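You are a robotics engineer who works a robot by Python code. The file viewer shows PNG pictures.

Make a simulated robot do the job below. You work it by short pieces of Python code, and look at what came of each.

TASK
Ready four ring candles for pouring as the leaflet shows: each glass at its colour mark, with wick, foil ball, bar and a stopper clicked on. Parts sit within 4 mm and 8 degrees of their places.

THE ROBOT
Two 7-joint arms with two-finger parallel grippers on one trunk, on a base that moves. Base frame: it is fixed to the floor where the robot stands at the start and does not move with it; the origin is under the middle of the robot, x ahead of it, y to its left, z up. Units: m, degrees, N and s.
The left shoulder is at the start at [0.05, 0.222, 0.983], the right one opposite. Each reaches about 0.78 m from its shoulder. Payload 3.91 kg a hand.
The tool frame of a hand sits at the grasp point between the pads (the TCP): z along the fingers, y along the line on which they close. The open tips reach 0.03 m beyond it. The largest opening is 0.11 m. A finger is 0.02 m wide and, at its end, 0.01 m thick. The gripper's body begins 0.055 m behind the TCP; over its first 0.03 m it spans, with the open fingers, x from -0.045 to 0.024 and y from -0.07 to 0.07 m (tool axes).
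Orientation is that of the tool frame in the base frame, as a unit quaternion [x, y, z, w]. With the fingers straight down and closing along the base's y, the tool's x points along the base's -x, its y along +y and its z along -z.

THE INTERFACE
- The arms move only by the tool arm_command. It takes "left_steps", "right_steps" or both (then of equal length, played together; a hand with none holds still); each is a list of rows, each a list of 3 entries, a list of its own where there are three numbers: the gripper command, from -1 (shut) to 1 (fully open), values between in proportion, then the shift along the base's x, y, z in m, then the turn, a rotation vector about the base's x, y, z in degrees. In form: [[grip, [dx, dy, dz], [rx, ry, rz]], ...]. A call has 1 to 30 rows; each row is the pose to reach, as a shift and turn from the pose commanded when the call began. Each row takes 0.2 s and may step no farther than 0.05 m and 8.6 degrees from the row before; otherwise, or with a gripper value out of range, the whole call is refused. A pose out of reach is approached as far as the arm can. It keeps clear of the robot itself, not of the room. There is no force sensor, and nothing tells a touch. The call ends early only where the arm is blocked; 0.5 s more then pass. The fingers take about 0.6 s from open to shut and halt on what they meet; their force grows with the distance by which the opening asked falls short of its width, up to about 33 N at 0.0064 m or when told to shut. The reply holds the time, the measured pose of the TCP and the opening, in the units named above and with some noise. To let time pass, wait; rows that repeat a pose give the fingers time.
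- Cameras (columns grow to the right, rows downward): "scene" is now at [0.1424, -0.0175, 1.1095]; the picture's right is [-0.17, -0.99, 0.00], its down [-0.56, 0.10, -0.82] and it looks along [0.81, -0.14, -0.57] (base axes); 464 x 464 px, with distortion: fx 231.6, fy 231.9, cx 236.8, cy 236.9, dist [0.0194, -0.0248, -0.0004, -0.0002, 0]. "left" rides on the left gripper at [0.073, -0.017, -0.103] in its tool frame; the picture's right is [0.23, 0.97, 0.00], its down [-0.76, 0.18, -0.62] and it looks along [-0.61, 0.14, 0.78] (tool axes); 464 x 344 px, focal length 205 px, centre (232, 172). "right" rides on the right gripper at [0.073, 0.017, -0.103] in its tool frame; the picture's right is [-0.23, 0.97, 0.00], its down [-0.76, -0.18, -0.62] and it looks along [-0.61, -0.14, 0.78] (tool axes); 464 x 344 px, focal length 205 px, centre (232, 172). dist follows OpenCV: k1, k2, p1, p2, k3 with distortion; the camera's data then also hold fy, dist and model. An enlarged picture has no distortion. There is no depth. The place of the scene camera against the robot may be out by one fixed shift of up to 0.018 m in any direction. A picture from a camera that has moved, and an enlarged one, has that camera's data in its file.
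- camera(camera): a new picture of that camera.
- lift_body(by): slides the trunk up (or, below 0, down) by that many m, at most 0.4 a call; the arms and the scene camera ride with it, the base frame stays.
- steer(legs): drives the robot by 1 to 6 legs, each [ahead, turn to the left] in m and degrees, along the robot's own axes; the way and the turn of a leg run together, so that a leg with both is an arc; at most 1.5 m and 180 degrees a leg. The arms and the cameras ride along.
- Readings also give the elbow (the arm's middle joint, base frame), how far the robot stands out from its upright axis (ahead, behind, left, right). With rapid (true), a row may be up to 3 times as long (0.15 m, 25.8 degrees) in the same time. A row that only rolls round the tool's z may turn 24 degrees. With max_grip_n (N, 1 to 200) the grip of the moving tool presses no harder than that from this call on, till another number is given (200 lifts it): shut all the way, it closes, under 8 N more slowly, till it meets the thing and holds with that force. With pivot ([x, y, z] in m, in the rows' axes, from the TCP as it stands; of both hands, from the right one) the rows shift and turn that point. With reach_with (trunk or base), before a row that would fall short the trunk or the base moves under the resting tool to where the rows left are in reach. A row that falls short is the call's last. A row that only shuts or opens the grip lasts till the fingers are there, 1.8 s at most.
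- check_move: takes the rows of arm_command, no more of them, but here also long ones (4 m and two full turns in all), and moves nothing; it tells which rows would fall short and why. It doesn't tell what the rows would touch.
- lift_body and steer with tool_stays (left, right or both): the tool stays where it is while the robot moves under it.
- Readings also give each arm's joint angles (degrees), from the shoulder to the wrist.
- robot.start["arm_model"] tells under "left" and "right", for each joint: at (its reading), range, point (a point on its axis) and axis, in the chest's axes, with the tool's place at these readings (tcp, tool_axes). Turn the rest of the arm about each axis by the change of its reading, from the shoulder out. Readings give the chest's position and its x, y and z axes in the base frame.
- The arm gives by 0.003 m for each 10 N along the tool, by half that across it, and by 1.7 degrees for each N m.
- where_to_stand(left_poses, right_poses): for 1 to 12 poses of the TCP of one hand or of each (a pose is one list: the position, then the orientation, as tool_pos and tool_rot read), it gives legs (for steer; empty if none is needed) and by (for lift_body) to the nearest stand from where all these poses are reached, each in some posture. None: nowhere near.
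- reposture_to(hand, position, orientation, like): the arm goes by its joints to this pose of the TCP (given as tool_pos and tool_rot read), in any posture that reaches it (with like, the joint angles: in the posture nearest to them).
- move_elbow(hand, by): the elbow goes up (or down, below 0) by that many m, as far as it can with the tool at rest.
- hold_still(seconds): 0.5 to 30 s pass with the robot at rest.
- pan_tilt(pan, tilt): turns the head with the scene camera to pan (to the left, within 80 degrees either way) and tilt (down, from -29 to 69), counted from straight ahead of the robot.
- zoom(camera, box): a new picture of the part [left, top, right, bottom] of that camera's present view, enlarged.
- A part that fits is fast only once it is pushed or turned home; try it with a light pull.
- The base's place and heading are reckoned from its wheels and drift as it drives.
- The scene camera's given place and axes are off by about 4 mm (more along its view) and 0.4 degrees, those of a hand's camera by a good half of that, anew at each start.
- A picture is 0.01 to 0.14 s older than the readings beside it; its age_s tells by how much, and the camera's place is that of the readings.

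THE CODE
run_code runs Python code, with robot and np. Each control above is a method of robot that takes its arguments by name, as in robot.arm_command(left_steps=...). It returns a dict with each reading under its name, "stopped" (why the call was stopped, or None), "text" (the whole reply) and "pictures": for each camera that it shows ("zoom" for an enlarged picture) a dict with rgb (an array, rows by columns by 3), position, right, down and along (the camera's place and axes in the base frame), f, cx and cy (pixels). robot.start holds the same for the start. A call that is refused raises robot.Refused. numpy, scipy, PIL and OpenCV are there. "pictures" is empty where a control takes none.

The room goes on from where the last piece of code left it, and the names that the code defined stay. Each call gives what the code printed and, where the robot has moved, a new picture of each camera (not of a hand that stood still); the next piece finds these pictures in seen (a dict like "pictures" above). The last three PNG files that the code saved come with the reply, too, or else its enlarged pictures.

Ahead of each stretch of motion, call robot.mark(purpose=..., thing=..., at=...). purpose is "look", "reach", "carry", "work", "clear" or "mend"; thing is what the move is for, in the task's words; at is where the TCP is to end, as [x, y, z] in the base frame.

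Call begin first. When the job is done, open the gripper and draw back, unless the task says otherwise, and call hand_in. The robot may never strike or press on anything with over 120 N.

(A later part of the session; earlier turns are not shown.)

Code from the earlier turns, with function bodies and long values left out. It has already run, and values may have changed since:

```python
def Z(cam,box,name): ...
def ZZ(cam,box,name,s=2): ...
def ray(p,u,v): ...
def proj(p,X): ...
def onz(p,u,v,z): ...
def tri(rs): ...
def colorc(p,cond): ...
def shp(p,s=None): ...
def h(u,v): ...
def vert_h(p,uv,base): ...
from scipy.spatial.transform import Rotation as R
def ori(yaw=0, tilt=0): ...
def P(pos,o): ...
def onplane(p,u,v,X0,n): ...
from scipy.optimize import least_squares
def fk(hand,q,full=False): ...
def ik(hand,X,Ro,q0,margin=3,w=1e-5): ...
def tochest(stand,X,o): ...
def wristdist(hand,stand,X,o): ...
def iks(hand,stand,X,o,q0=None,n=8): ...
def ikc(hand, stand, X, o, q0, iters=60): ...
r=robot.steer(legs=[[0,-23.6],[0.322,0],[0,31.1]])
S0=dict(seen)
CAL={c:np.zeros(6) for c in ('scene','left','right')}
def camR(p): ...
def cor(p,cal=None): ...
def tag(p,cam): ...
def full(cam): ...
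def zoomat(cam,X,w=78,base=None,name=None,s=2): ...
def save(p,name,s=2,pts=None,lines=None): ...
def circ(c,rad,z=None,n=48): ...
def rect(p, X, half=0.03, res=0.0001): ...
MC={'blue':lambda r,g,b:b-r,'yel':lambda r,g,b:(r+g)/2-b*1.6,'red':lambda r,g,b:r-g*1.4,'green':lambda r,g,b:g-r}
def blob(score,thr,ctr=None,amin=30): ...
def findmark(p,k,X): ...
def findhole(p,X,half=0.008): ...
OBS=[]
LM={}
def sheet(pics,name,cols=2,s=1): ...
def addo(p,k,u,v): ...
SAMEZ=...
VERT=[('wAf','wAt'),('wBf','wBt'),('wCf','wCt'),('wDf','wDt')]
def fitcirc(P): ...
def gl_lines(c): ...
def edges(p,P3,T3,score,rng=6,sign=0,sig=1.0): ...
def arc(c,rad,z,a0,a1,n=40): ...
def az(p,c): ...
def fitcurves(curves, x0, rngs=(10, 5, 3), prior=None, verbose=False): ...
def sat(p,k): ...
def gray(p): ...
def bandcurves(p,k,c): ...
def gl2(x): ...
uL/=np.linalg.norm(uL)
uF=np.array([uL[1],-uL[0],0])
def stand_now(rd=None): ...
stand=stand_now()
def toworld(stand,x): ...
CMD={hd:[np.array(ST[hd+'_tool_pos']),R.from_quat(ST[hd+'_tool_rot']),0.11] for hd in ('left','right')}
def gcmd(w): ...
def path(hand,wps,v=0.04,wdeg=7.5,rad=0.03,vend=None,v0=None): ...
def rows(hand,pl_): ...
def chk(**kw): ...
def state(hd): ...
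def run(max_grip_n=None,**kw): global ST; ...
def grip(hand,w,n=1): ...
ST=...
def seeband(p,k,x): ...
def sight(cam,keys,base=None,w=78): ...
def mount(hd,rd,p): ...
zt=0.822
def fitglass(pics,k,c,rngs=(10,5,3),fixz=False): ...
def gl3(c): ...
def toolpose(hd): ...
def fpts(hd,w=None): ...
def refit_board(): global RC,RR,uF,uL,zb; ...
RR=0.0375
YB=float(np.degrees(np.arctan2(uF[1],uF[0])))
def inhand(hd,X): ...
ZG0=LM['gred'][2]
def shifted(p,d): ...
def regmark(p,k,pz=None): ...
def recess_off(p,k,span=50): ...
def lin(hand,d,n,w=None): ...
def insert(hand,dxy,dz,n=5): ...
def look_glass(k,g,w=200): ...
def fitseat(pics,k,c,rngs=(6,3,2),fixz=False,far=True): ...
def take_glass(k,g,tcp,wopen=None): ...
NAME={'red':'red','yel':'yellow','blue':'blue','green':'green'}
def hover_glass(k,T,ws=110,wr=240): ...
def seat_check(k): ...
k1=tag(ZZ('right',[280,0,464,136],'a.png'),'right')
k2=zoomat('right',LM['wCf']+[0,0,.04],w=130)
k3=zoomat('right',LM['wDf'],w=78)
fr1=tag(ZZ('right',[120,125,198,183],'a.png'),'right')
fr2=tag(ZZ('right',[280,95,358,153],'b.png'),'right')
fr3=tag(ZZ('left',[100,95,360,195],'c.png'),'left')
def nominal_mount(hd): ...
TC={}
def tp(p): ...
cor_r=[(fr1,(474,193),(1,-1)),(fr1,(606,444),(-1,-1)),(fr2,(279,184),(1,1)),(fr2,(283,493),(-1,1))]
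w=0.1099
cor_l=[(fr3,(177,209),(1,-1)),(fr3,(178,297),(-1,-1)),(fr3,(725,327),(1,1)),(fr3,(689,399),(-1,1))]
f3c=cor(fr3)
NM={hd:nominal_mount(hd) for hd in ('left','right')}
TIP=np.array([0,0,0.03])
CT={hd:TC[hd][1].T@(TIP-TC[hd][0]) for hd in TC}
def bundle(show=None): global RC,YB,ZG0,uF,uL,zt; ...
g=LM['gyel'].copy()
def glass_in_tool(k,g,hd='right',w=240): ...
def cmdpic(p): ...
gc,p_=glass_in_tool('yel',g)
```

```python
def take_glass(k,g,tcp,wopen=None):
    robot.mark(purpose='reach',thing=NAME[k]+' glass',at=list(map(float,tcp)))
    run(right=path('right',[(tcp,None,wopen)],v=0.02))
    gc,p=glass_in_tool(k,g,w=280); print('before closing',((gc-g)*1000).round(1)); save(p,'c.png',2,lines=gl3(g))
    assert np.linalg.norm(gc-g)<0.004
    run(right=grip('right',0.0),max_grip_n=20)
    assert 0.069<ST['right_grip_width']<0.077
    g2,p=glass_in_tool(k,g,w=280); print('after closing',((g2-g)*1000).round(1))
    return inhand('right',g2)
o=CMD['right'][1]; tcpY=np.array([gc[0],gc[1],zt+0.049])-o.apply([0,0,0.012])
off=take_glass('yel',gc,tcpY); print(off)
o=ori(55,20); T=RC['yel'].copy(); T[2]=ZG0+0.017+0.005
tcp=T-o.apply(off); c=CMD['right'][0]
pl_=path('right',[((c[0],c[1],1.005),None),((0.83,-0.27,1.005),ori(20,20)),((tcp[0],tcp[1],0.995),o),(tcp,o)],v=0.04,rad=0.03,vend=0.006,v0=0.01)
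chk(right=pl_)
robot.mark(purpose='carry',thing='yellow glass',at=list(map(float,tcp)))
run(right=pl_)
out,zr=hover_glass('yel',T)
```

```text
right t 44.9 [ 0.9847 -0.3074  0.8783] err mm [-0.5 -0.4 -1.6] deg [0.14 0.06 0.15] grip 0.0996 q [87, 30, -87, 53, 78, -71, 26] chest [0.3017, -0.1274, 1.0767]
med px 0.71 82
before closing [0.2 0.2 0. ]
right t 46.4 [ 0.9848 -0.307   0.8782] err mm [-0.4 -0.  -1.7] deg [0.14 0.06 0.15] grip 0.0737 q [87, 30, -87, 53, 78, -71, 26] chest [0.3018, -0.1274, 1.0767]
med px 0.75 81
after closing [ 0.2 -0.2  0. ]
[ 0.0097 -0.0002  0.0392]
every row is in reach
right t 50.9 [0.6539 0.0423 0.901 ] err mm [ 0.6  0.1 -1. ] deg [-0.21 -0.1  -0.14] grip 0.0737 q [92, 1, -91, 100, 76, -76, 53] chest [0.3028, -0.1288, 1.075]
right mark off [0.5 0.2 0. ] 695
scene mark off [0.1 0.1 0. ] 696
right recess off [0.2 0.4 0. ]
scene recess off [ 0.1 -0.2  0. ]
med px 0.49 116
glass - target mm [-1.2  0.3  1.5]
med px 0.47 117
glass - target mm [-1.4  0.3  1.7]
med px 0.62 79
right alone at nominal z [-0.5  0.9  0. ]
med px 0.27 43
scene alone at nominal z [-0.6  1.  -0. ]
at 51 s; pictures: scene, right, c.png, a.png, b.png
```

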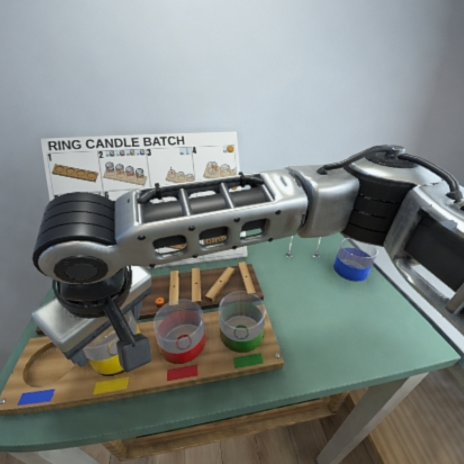

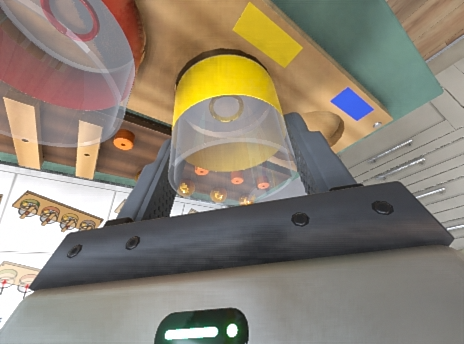

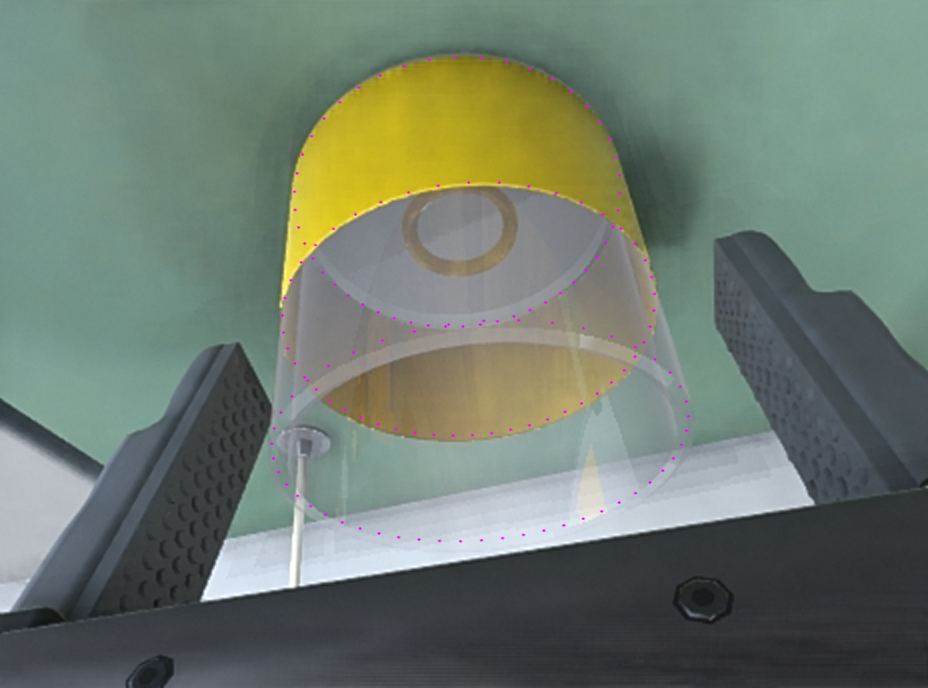

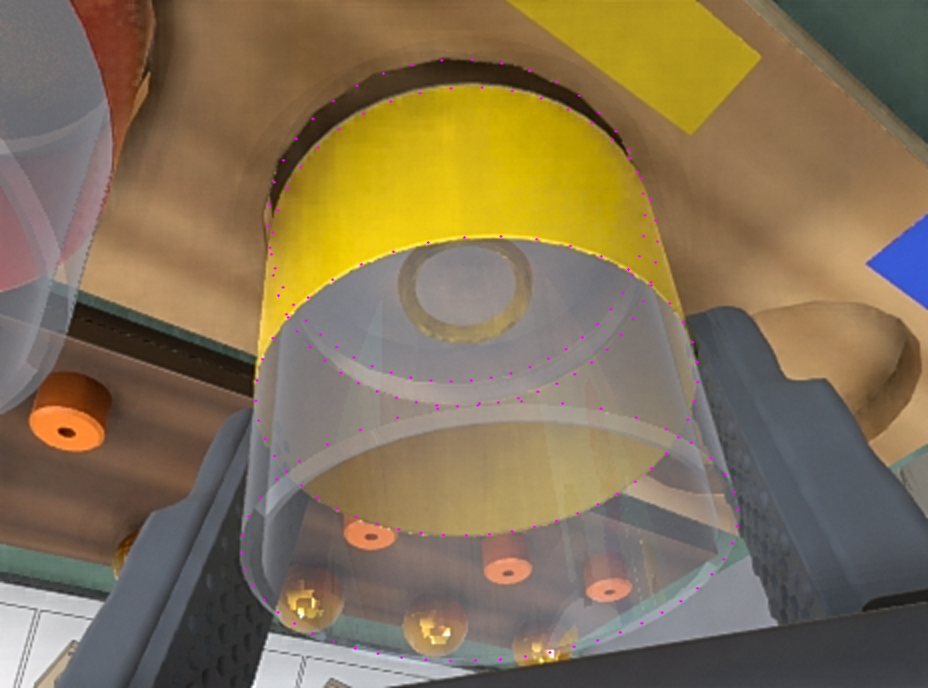

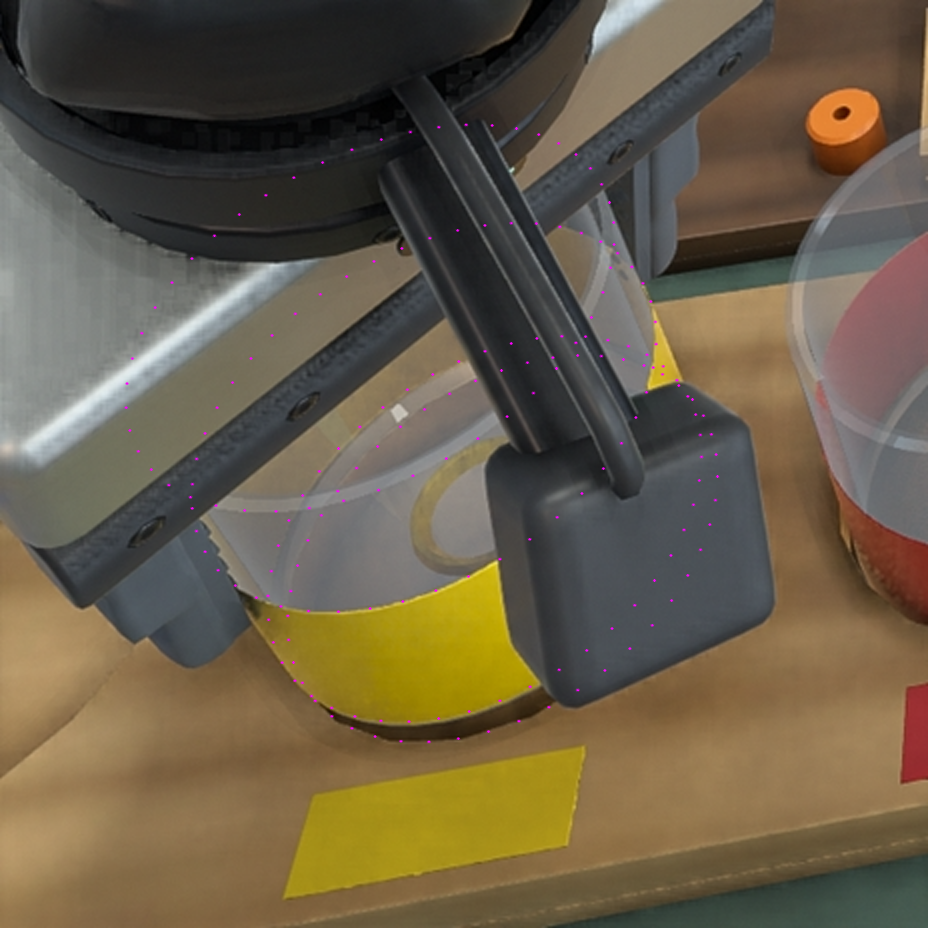

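```python
OBS.append((zr,'yel',proj(cor(zr),findmark(zr,'yel',LM['yel'])[0])))
run(right=insert('right',(0.00085,-0.0006),-0.0163))
def seat_check(k):
    T2=RC[k].copy(); T2[2]=RC[k][2]+0.0098
    pr_=zoomat('right',T2,w=240); psz=zoomat('scene',T2,w=110)
    e1=regmark(zoomat('right',LM[k],w=110),k); e2=regmark(zoomat('scene',LM[k]),k)
    x=fitseat([shifted(pr_,e1),shifted(psz,e2)],k,T2,far=False,rngs=(12,6,3)); print('seated - expected',((x-T2)*1000).round(1))
    save(shifted(pr_,e1),'a.png',2,lines=gl3(x)+[circ(RC[k],RR)]); save(shifted(psz,e2),'b.png',2,lines=gl3(x)+[circ(RC[k],RR)])
    return x-T2
d=seat_check('yel')
```

```text
right t 52.2 [0.6544 0.0432 0.8854] err mm [ 0.3  1.6 -0.3] deg [-0.16  0.06 -0.11] grip 0.0737 q [91, 1, -92, 100, 74, -75, 53] chest [0.3028, -0.1288, 1.0749]
right mark off [0.4 0.7 0. ] 678
scene mark off [0.1 0.1 0. ] 694
med px 0.27 65
seated - expected [0.1 0.6 0.2]
at 52 s; pictures: scene, right, a.png, b.png
```

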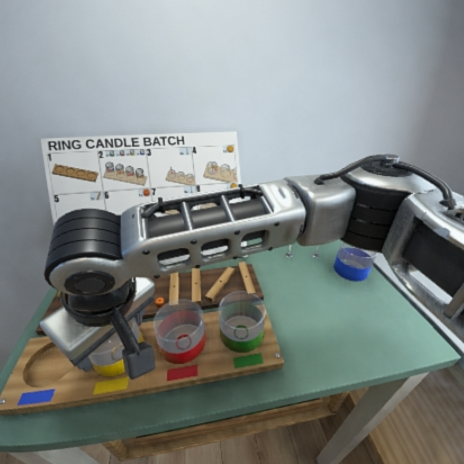

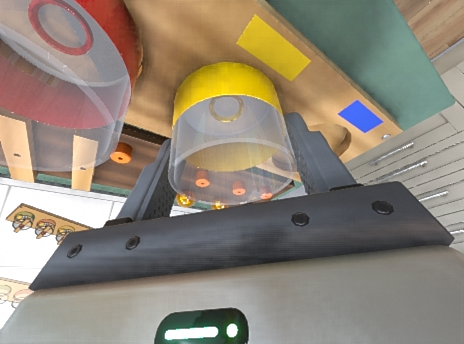

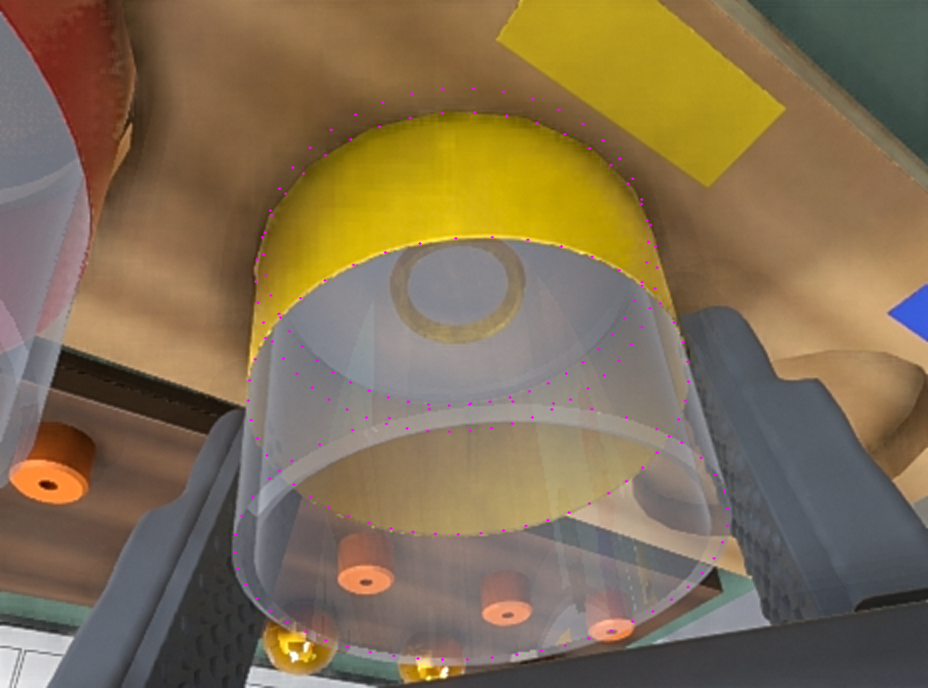

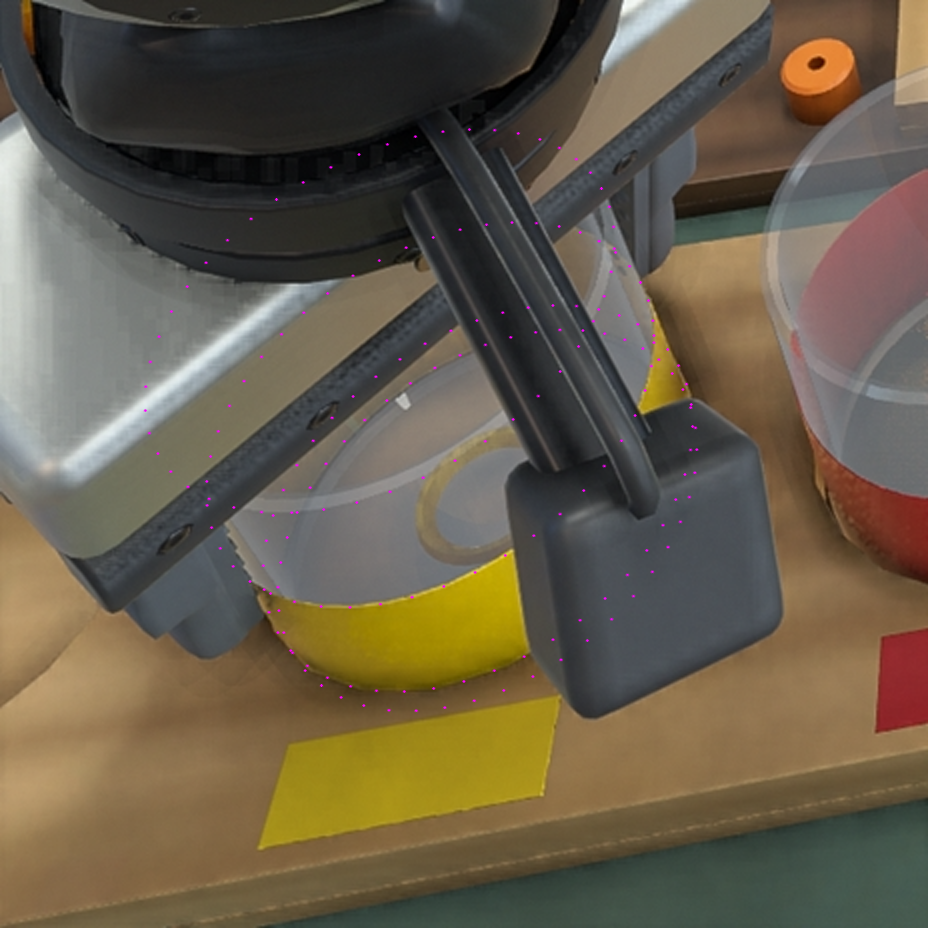

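```python
c=CMD['right'][0]
for yaw,t in ((80,20),(80,25)):
    o=ori(yaw,t); T=RC['blue'].copy(); T[2]=ZG0+0.005; tcp=T-o.apply(off)
    chk(right=[(c+[0,0,.1],CMD['right'][1],0.1),(tcp+[0,0,.12],o,0.1),(tcp,o,0.1)])
    q,e=ikc('right',stand,tcp,o,np.array(ST['right_joint angles'])); print(e,q.round(0))
```

```text
every row is in reach
2.531711449118416e-05 [ 88. -15. -90.  76.  82. -71.  19.]
every row is in reach
1.8852655503640234e-05 [ 86. -11. -89.  82.  77. -68.  21.]
at 52 s; pictures: scene
```

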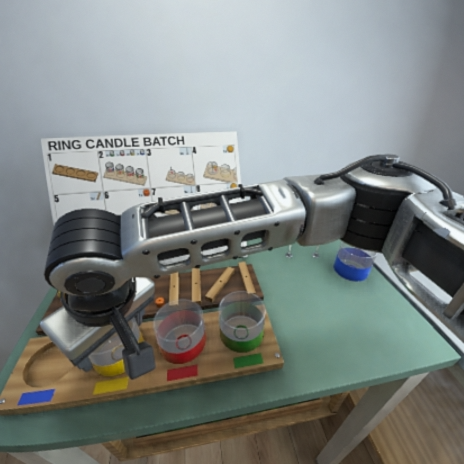

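```python
g=LM['gblue'].copy(); c=CMD['right'][0]
o=ori(35,20); tcpB=np.array([g[0],g[1],zt+0.049])-o.apply([0,0,0.012])
robot.mark(purpose='clear',thing='yellow glass',at=[c[0],c[1],0.97])
run(right=grip('right',0.096,2))
pre=tcpB+[0,0,0.058]
pl_=path('right',[((c[0],c[1],0.985),None,0.096),((pre[0],pre[1],0.985),o,0.10),(pre,o,0.10)],v=0.04,rad=0.03,v0=0.01,vend=0.008)
chk(right=pl_+[(tcpB,o,0.1)])
robot.mark(purpose='reach',thing='blue glass',at=list(map(float,pre)))
run(right=pl_)
gr_,gs_,pr_,psz=look_glass('blue',g,w=240)
gc,p_=glass_in_tool('blue',g); print('in commanded frame',((gc-g)*1000).round(1))
```

```text
right t 53.0 [0.6544 0.0433 0.8855] err mm [ 0.3  1.7 -0.2] deg [-0.16  0.06 -0.11] grip 0.0958 q [91, 1, -92, 100, 74, -75, 53] chest [0.3027, -0.1288, 1.075]
every row is in reach
right t 57.2 [ 0.8364 -0.4149  0.938 ] err mm [-0.6 -0.3  0.1] deg [0.03 0.08 0.23] grip 0.1003 q [89, 70, -81, 97, 91, -78, -1] chest [0.3033, -0.127, 1.0727]
med px 0.59 82
med px 0.44 83
hand [0.  0.3 0. ] scene [ 0.6 -0.3  0. ]
med px 0.58 82
in commanded frame [ 1.9 -0.5  0. ]
at 57 s; pictures: scene, right, a.png, b.png
```

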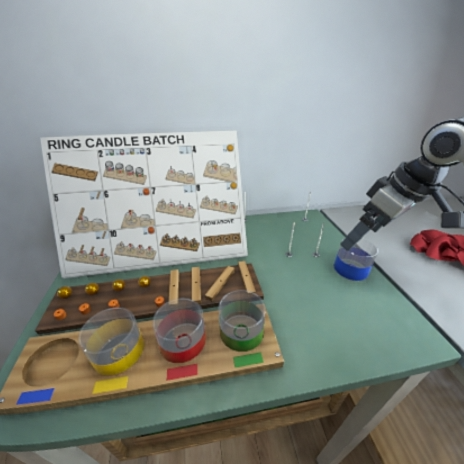

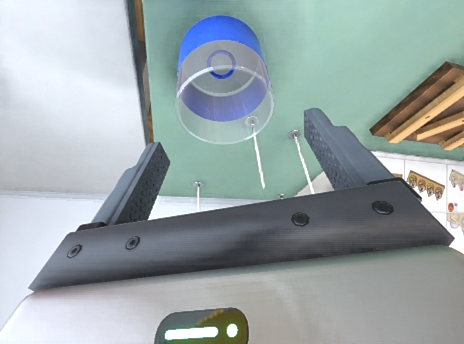

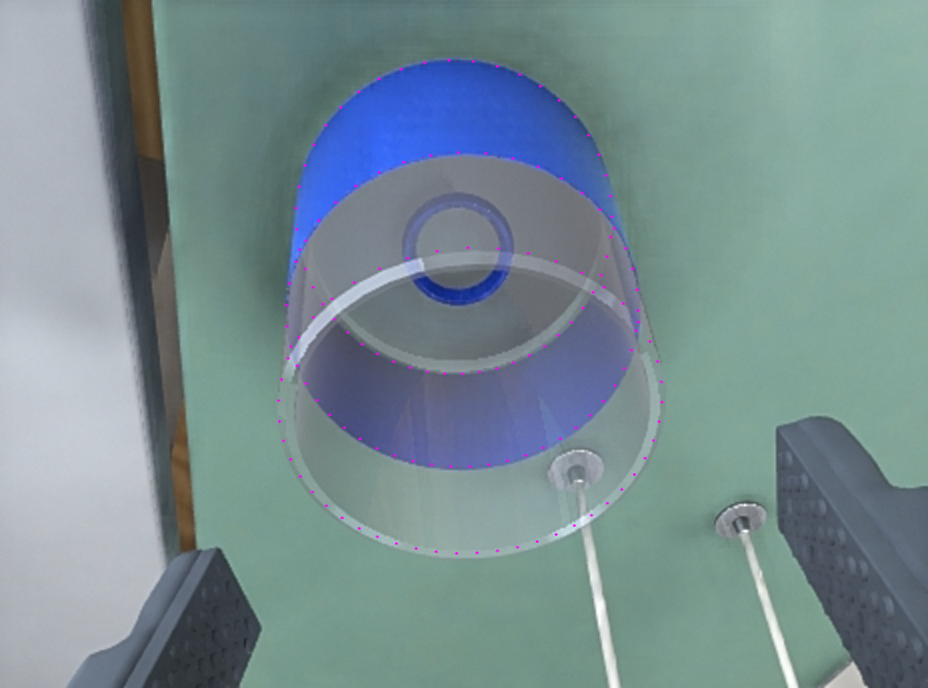

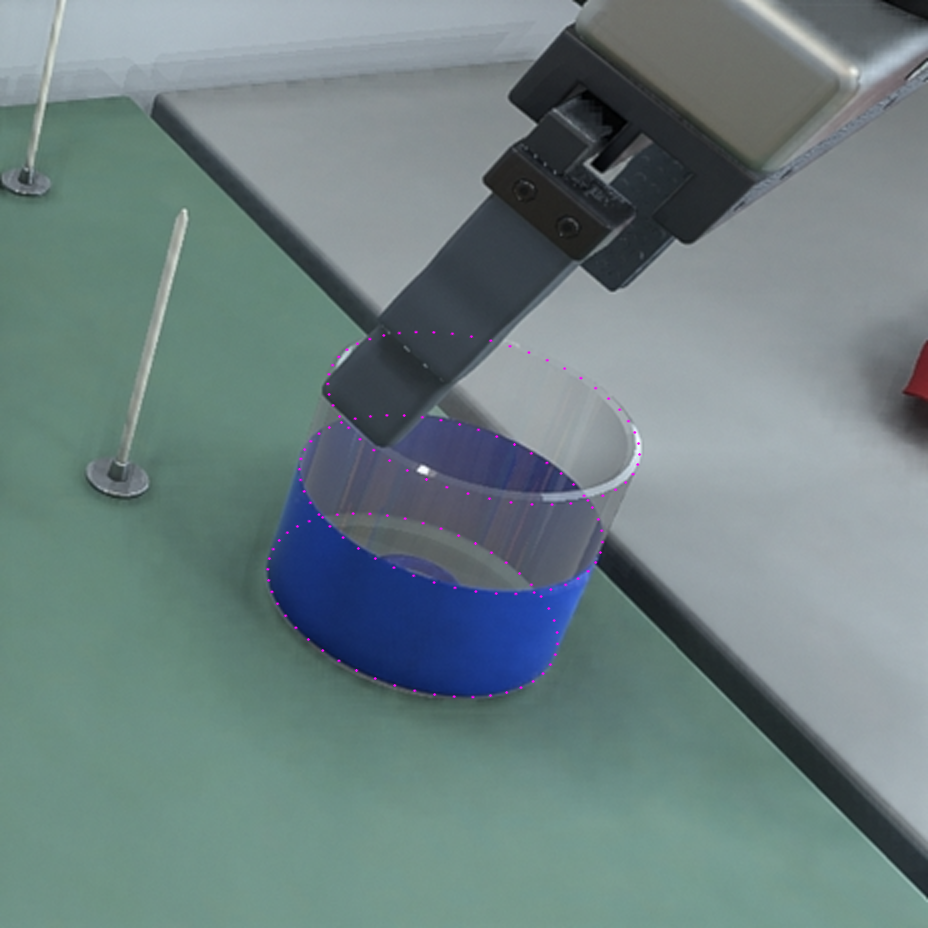

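```python
OBS.append((pr_,'gblue',proj(cor(pr_),gr_)))
o=CMD['right'][1]; tcpB=np.array([gc[0],gc[1],zt+0.049])-o.apply([0,0,0.012])
off=take_glass('blue',gc,tcpB); print(off)
o=ori(80,20); T=RC['blue'].copy(); T[2]=ZG0+0.017+0.005
tcp=T-o.apply(off); c=CMD['right'][0]
pl_=path('right',[((c[0]-0.005,c[1],0.995),None),((tcp[0],tcp[1],0.995),o),(tcp,o)],v=0.04,rad=0.03,vend=0.006,v0=0.01)
chk(right=pl_)
robot.mark(purpose='carry',thing='blue glass',at=list(map(float,tcp)))
run(right=pl_)
out,zr=hover_glass('blue',T)
```

```text
right t 58.6 [ 0.8393 -0.414   0.8799] err mm [0.3 1.1 0. ] deg [0.03 0.08 0.23] grip 0.1003 q [83, 69, -84, 96, 88, -70, -1] chest [0.3036, -0.1287, 1.075]
med px 0.59 81
before closing [-1.8 -0.4  0. ]
right t 60.1 [ 0.8391 -0.413   0.8789] err mm [ 0.1  2.1 -1. ] deg [ 0.01 -0.05 -0.12] grip 0.0728 q [83, 70, -84, 97, 88, -69, -1] chest [0.3036, -0.1287, 1.075]
med px 0.68 82
after closing [-0.6 -0.8  0. ]
[ 0.0108 -0.0003  0.0388]
every row is in reach
right t 65.0 [0.6414 0.1405 0.9011] err mm [-0.2  0.7 -0.9] deg [-0.15 -0.11 -0.07] grip 0.0728 q [91, -15, -90, 76, 84, -71, 19] chest [0.3044, -0.1288, 1.0783]
right mark off [0.4 1.1 0. ] 683
scene mark off [0.  0.1 0. ] 682
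right recess off [-0.1  1.5  0. ]
scene recess off [-0. -0.  0.]
med px 0.5 151
glass - target mm [-1.  -0.3  1.5]
med px 0.69 152
glass - target mm [-1.2  0.   1.4]
med px 0.7 83
right alone at nominal z [-0.1  0.7  0. ]
med px 0.56 76
scene alone at nominal z [-0.5  0.9  0. ]
at 65 s; pictures: scene, right, c.png, a.png, b.png
```

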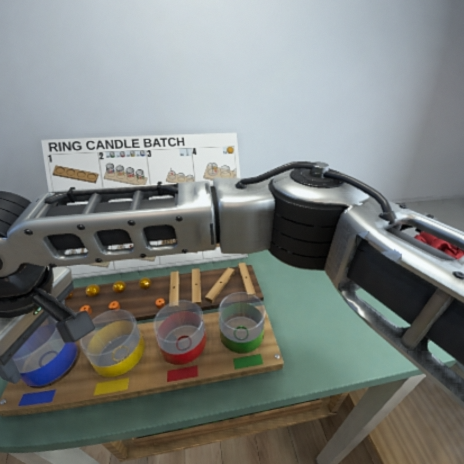

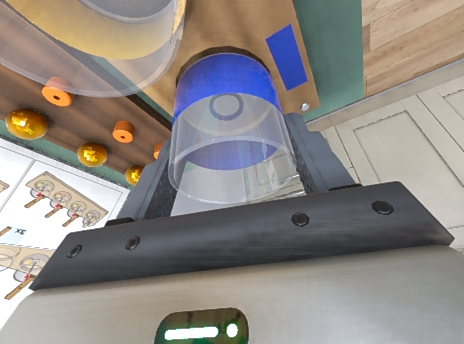

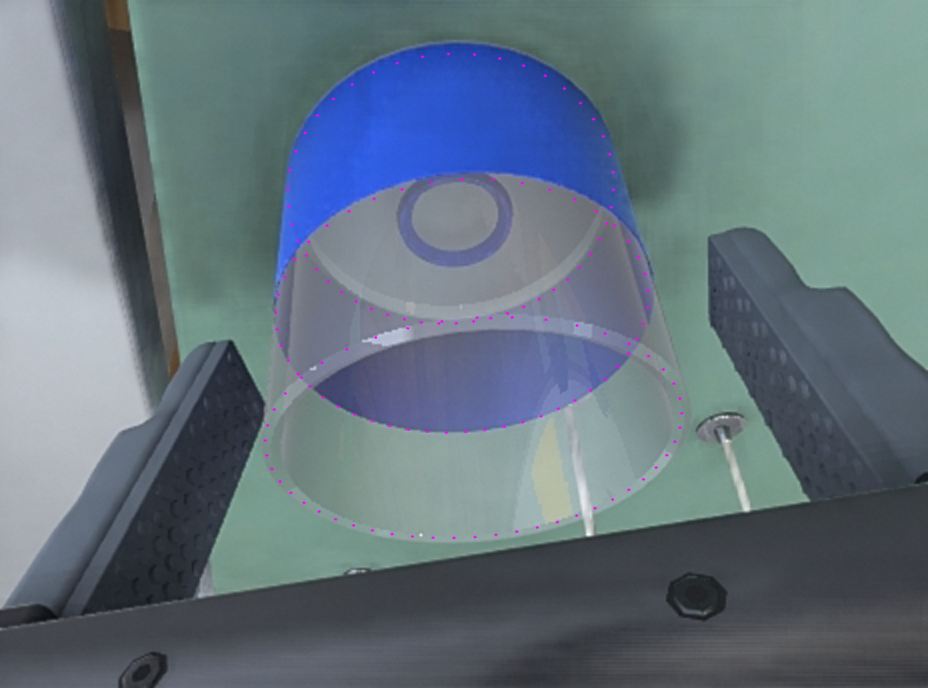

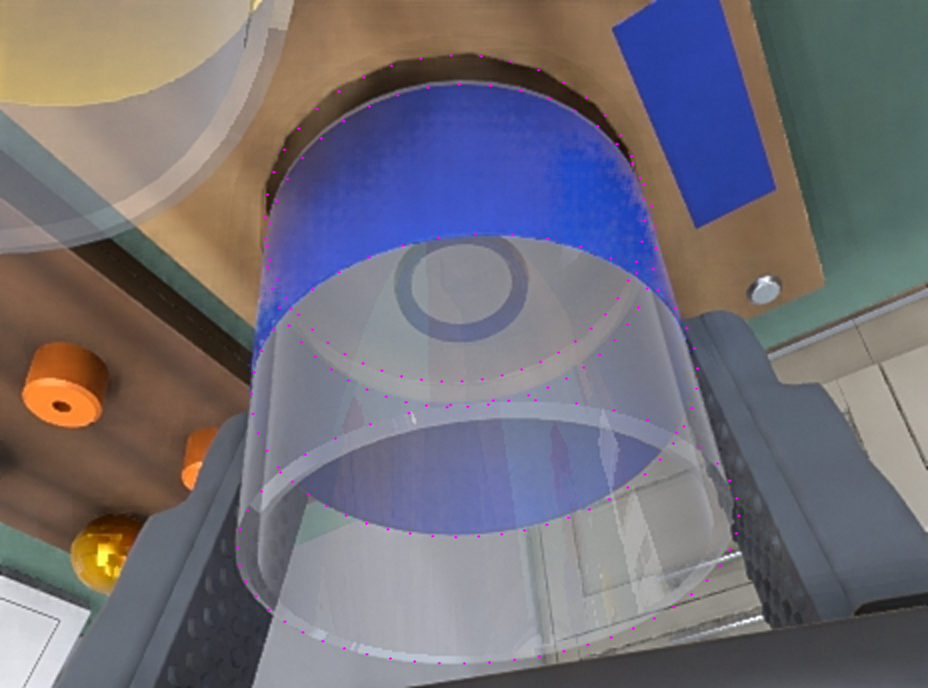

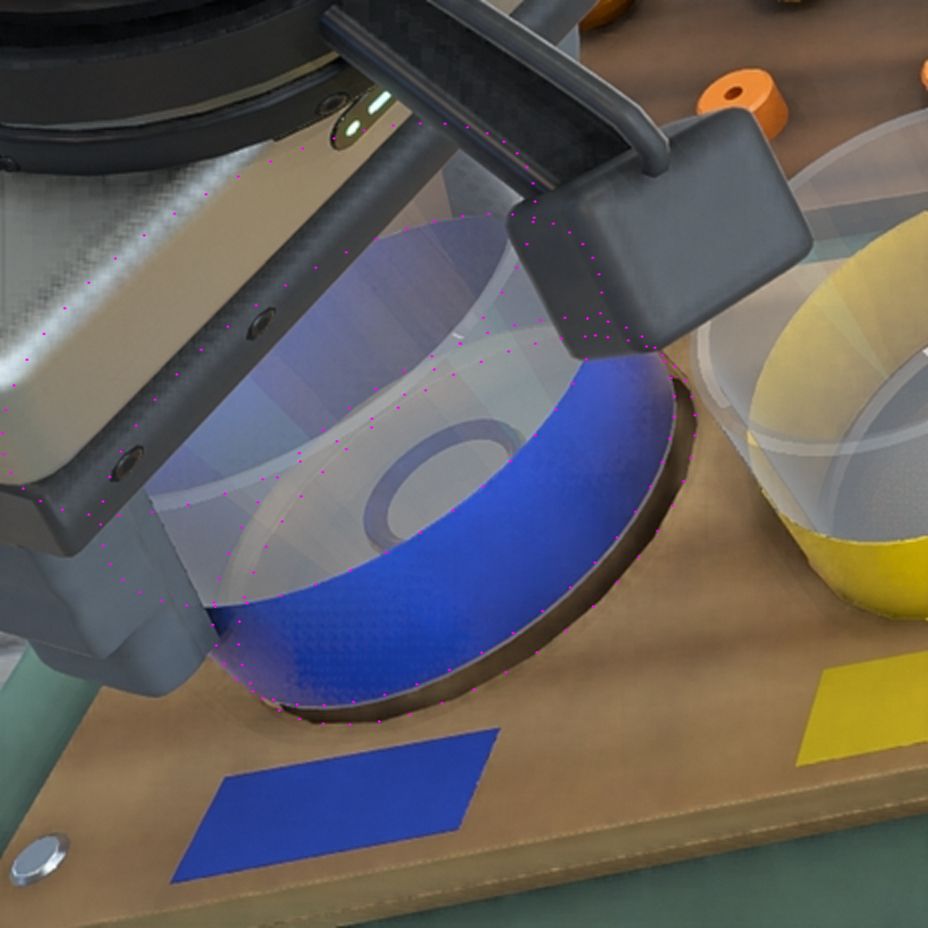

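```python
OBS.append((zr,'blue',proj(cor(zr),findmark(zr,'blue',LM['blue'])[0])))
run(right=insert('right',(0.0007,-0.0003),-0.0165))
d=seat_check('blue')
```

```text
right t 66.2 [0.6423 0.1399 0.886 ] err mm [0.  0.4 0.5] deg [ 0.02 -0.14  0.01] grip 0.0728 q [89, -15, -92, 75, 83, -70, 19] chest [0.3043, -0.1289, 1.0785]
right mark off [0.3 0.8 0. ] 681
scene mark off [0.1 0.1 0. ] 681
med px 0.23 63
seated - expected [0.2 0.6 0.9]
at 66 s; pictures: scene, right, a.png, b.png
```

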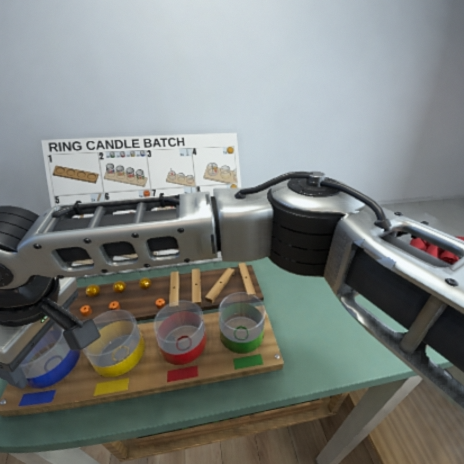

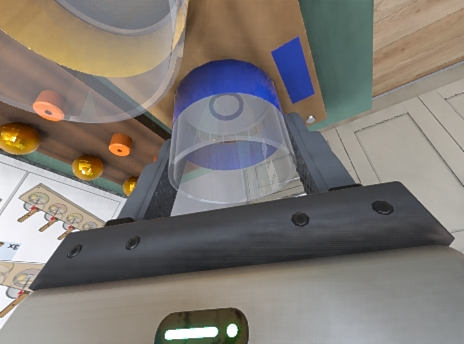

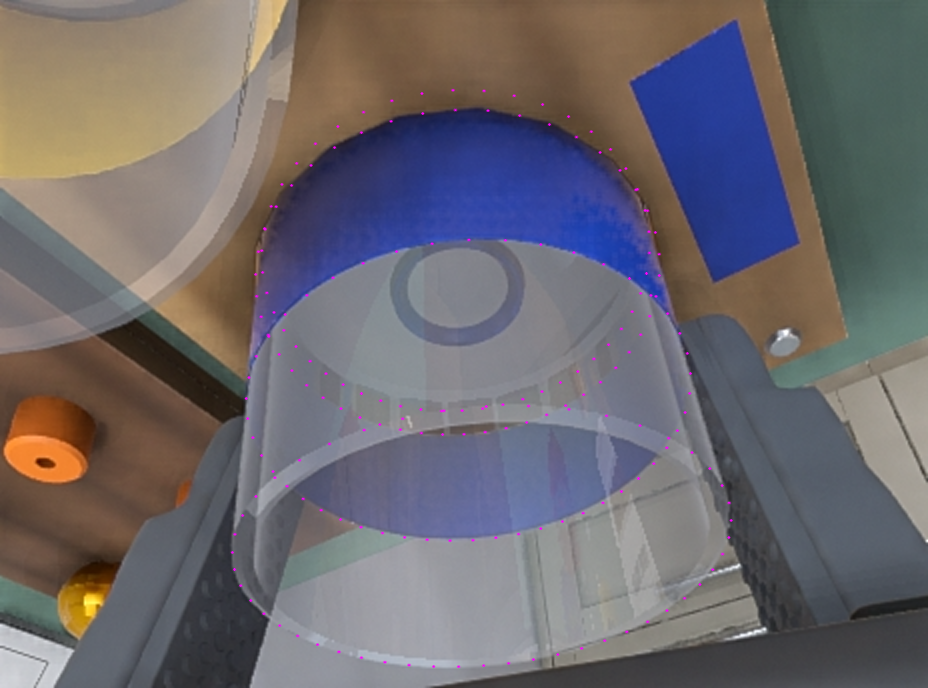

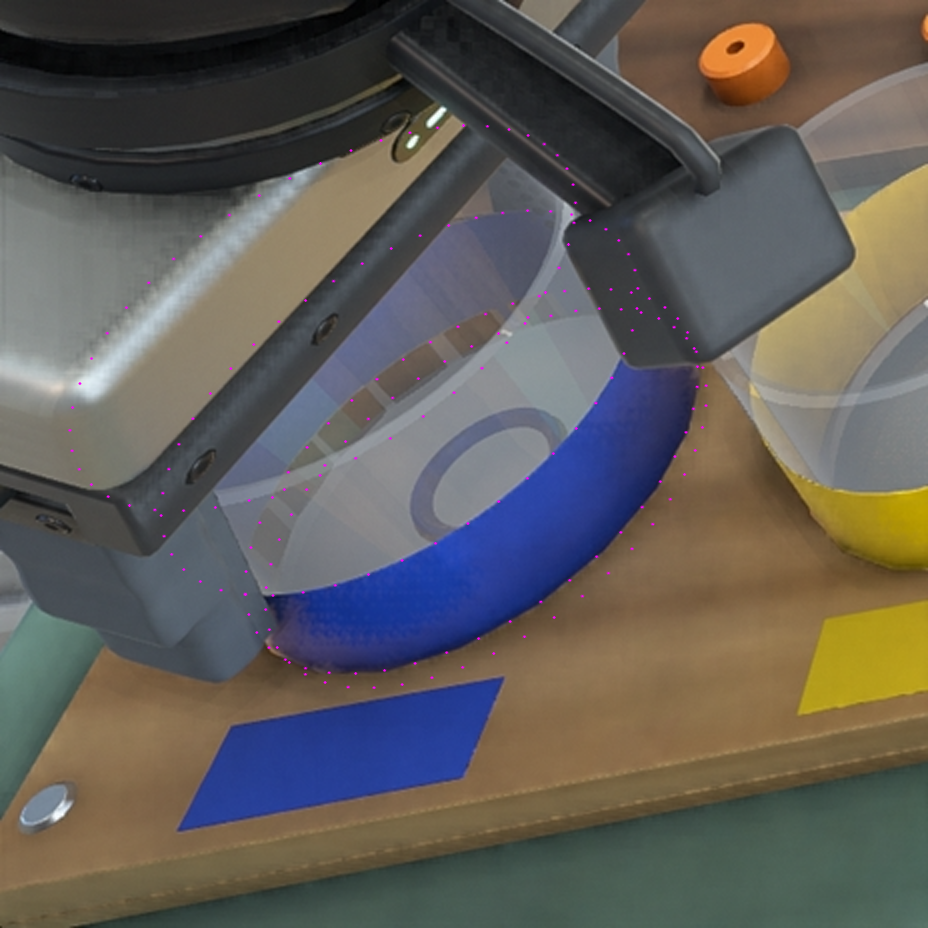

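```python
WH=0.0943
def wick_tcp(foot,o,down=0.015,zc=0.018): return np.array([foot[0],foot[1],foot[2]-0.001+WH-down])-o.apply([0,0,zc])
c=CMD['right'][0]; wf=LM['wAf'].copy(); o=ori(45,20); tcpW=wick_tcp(wf,o); pre=tcpW+[0,0,0.042]; print(tcpW)
robot.mark(purpose='clear',thing='blue glass',at=[c[0],c[1],0.97])
run(right=grip('right',0.096,2))
pl_=path('right',[((c[0],c[1],0.985),None,0.096),((0.76,-0.12,0.995),ori(60,20),0.06),((pre[0],pre[1],0.99),o,0.03),(pre,o,0.03)],v=0.04,rad=0.03,v0=0.01,vend=0.005)
chk(right=pl_+[(tcpW,o,0.03)])
robot.mark(purpose='reach',thing='wick',at=list(map(float,pre)))
run(right=pl_)
pw=cmdpic(zoomat('right',wf+[0,0,.04],w=220)); save(pw,'a.png',2,pts=[wf,wf+[0,0,WH-.001]],lines=[circ(wf,0.009,n=24)])
pf=cmdpic(zoomat('right',wf,w=78)); save(pf,'b.png',2,pts=[wf],lines=[circ(wf,0.009,n=24)])
psz=zoomat('scene',wf+[0,0,.06],w=90); save(psz,'c.png',2,pts=[wf,wf+[0,0,WH-.001]]+list(fpts('right')))
```

```text
[ 0.8968 -0.2859  0.9158]
right t 66.9 [0.6423 0.14   0.886 ] err mm [0.  0.5 0.5] deg [ 0.02 -0.14  0.01] grip 0.0962 q [89, -15, -92, 75, 83, -70, 19] chest [0.3043, -0.1289, 1.0785]
every row is in reach
right t 71.0 [ 0.8967 -0.2855  0.9574] err mm [-0.1  0.4 -0.4] deg [-0.1  -0.25  0.12] grip 0.0302 q [93, 45, -82, 80, 91, -80, -2] chest [0.3037, -0.1289, 1.0754]
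at 71 s; pictures: scene, right, a.png, b.png, c.png
```

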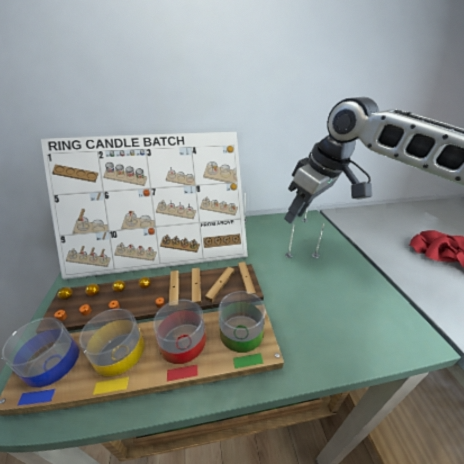

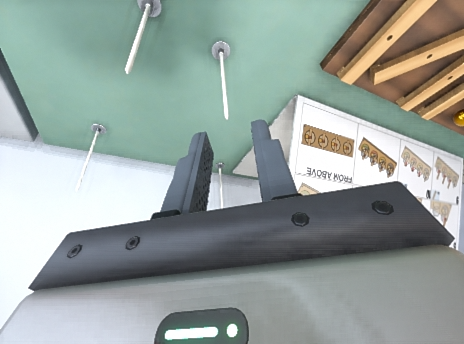

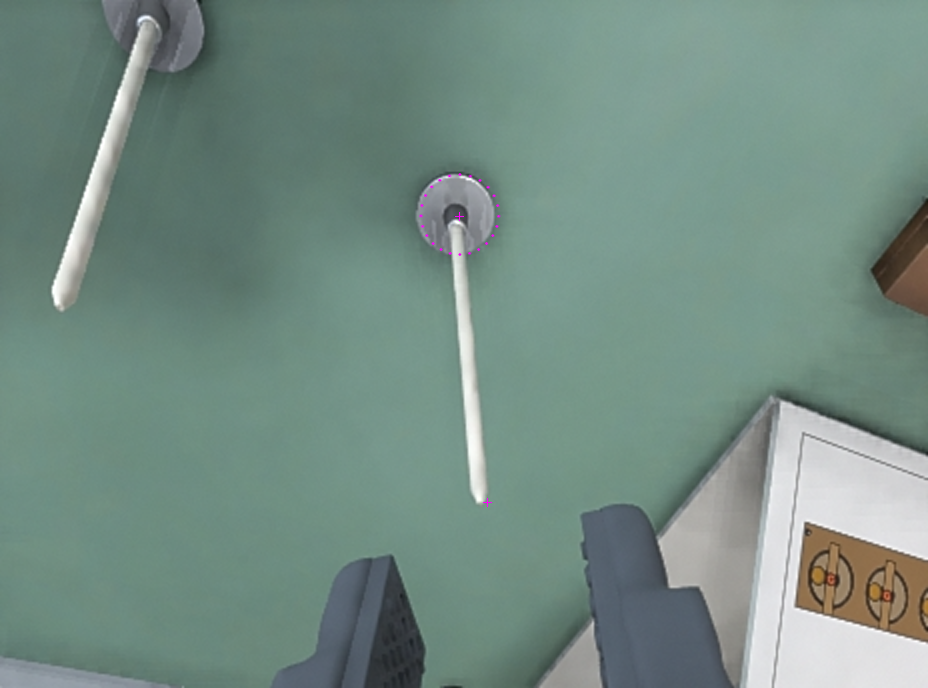

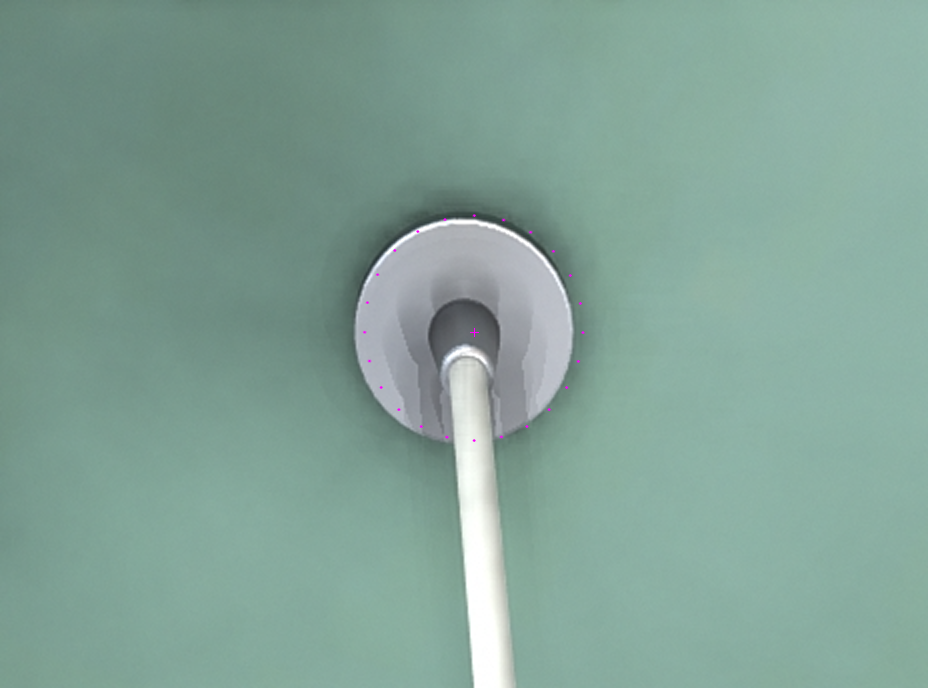

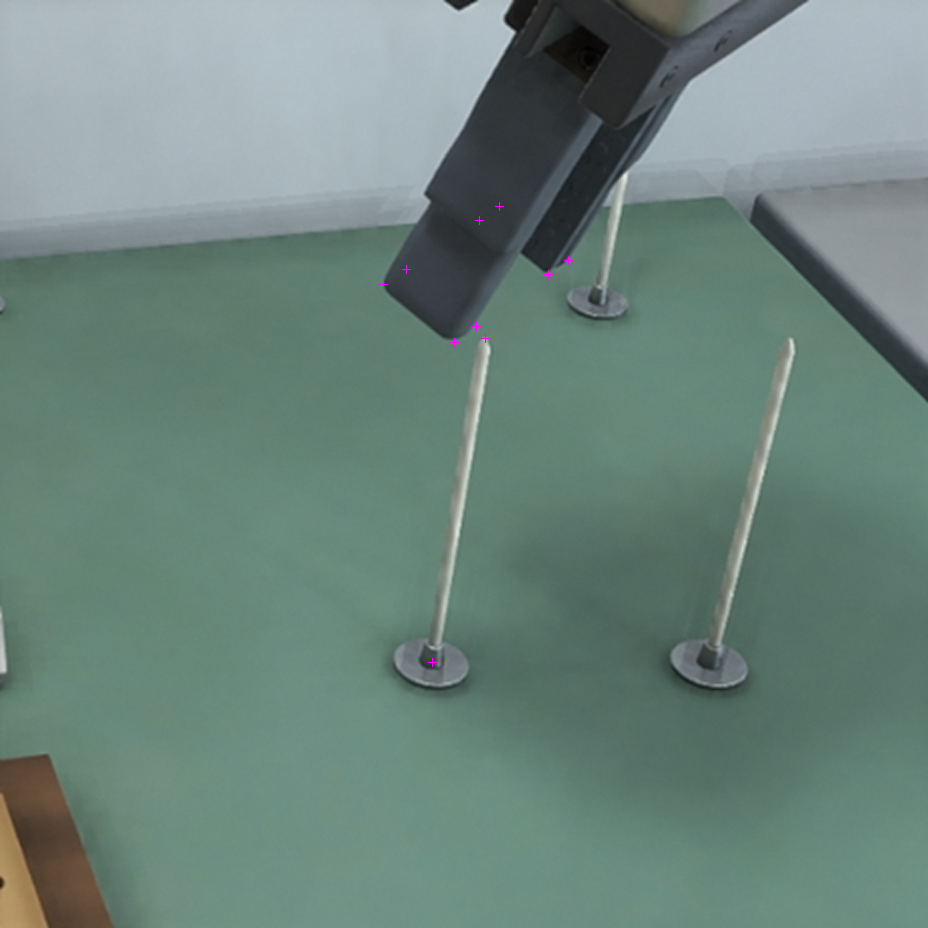

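```python
def fitfoot(p,c,score=None,sign=-1,rngs=(16,8,4),fixz=True):
    f=p['rgb'].astype(float); sc=(f[...,0]+f[...,2]-2*f[...,1]) if score is None else score
    return fitcurves([(p,lambda y:arc(y,0.009,y[2],0,352,45),sc,sign)],c,rngs=rngs,prior=[1,1,1e-5] if fixz else None,verbose=True)
GS={}
ims=[]
for k in MC:
    T2=RC[k].copy(); T2[2]+=0.0103
    ps_=shifted(zoomat('scene',T2+[0,0,.015],w=110),regmark(zoomat('scene',LM[k]),k))
    GS[k]=fitseat([ps_],k,T2,fixz=True); xf=fitseat([ps_],k,T2); print(k,((GS[k]-T2)*1000).round(1),((xf-T2)*1000).round(1))
    ims.append(save(ps_,None,1,lines=gl3(GS[k])[1:]+[circ(GS[k],0.0097,GS[k][2]-0.017,24)]))
sheet(ims,'c.png')
wc=fitfoot(pf,wf); print(((wc-wf)*1000).round(1))
tcpW=wick_tcp(wc,CMD['right'][1])
robot.mark(purpose='reach',thing='wick',at=list(map(float,tcpW)))
run(right=path('right',[(tcpW,None,0.03)],v=0.015,vend=0.003))
pf=cmdpic(zoomat('right',wc,w=78)); w2=fitfoot(pf,wc); print(((w2-wc)*1000).round(1),'in tool',inhand('right',w2))
pw=cmdpic(zoomat('right',wc+[0,0,.05],w=260)); save(pw,'a.png',2,pts=[w2,w2+[0,0,WH-.001],w2+[0,0,.07]],lines=[circ(w2,0.009,n=24)])
```

```text
scene mark off [0.1 0.2 0. ] 687
med px 0.02 83
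med px 0.18 80
blue [ 0.5  0.9 -0. ] [ 0.5  1.  -0.1]
scene mark off [0.  0.1 0. ] 699
med px 0.27 83
med px 0.26 80
yel [-0.1  0.1  0. ] [-0.9 -0.7  1.5]
scene mark off [ 0. -0.  0.] 702
med px 0.25 83
med px 0.23 80
red [ 0.5 -0.6  0. ] [ 0.2 -0.7  0.4]
scene mark off [ 0. -0.  0.] 679
med px 0.24 80
med px 0.2 77
green [ 0.9  0.6 -0. ] [ 1.2  0.6 -0.3]
med px 0.47 46
[ 0.6 -0.6  0. ]
right t 72.4 [ 0.8968 -0.2868  0.916 ] err mm [-0.6 -0.3  0.2] deg [-0.1  -0.25  0.12] grip 0.0302 q [88, 46, -83, 81, 88, -75, -2] chest [0.3037, -0.1289, 1.0754]
med px 0.5 46
[-0.6 -0.   0. ] in tool [0.0272 0.0004 0.0914]
at 72 s; pictures: scene, right, c.png, a.png
```

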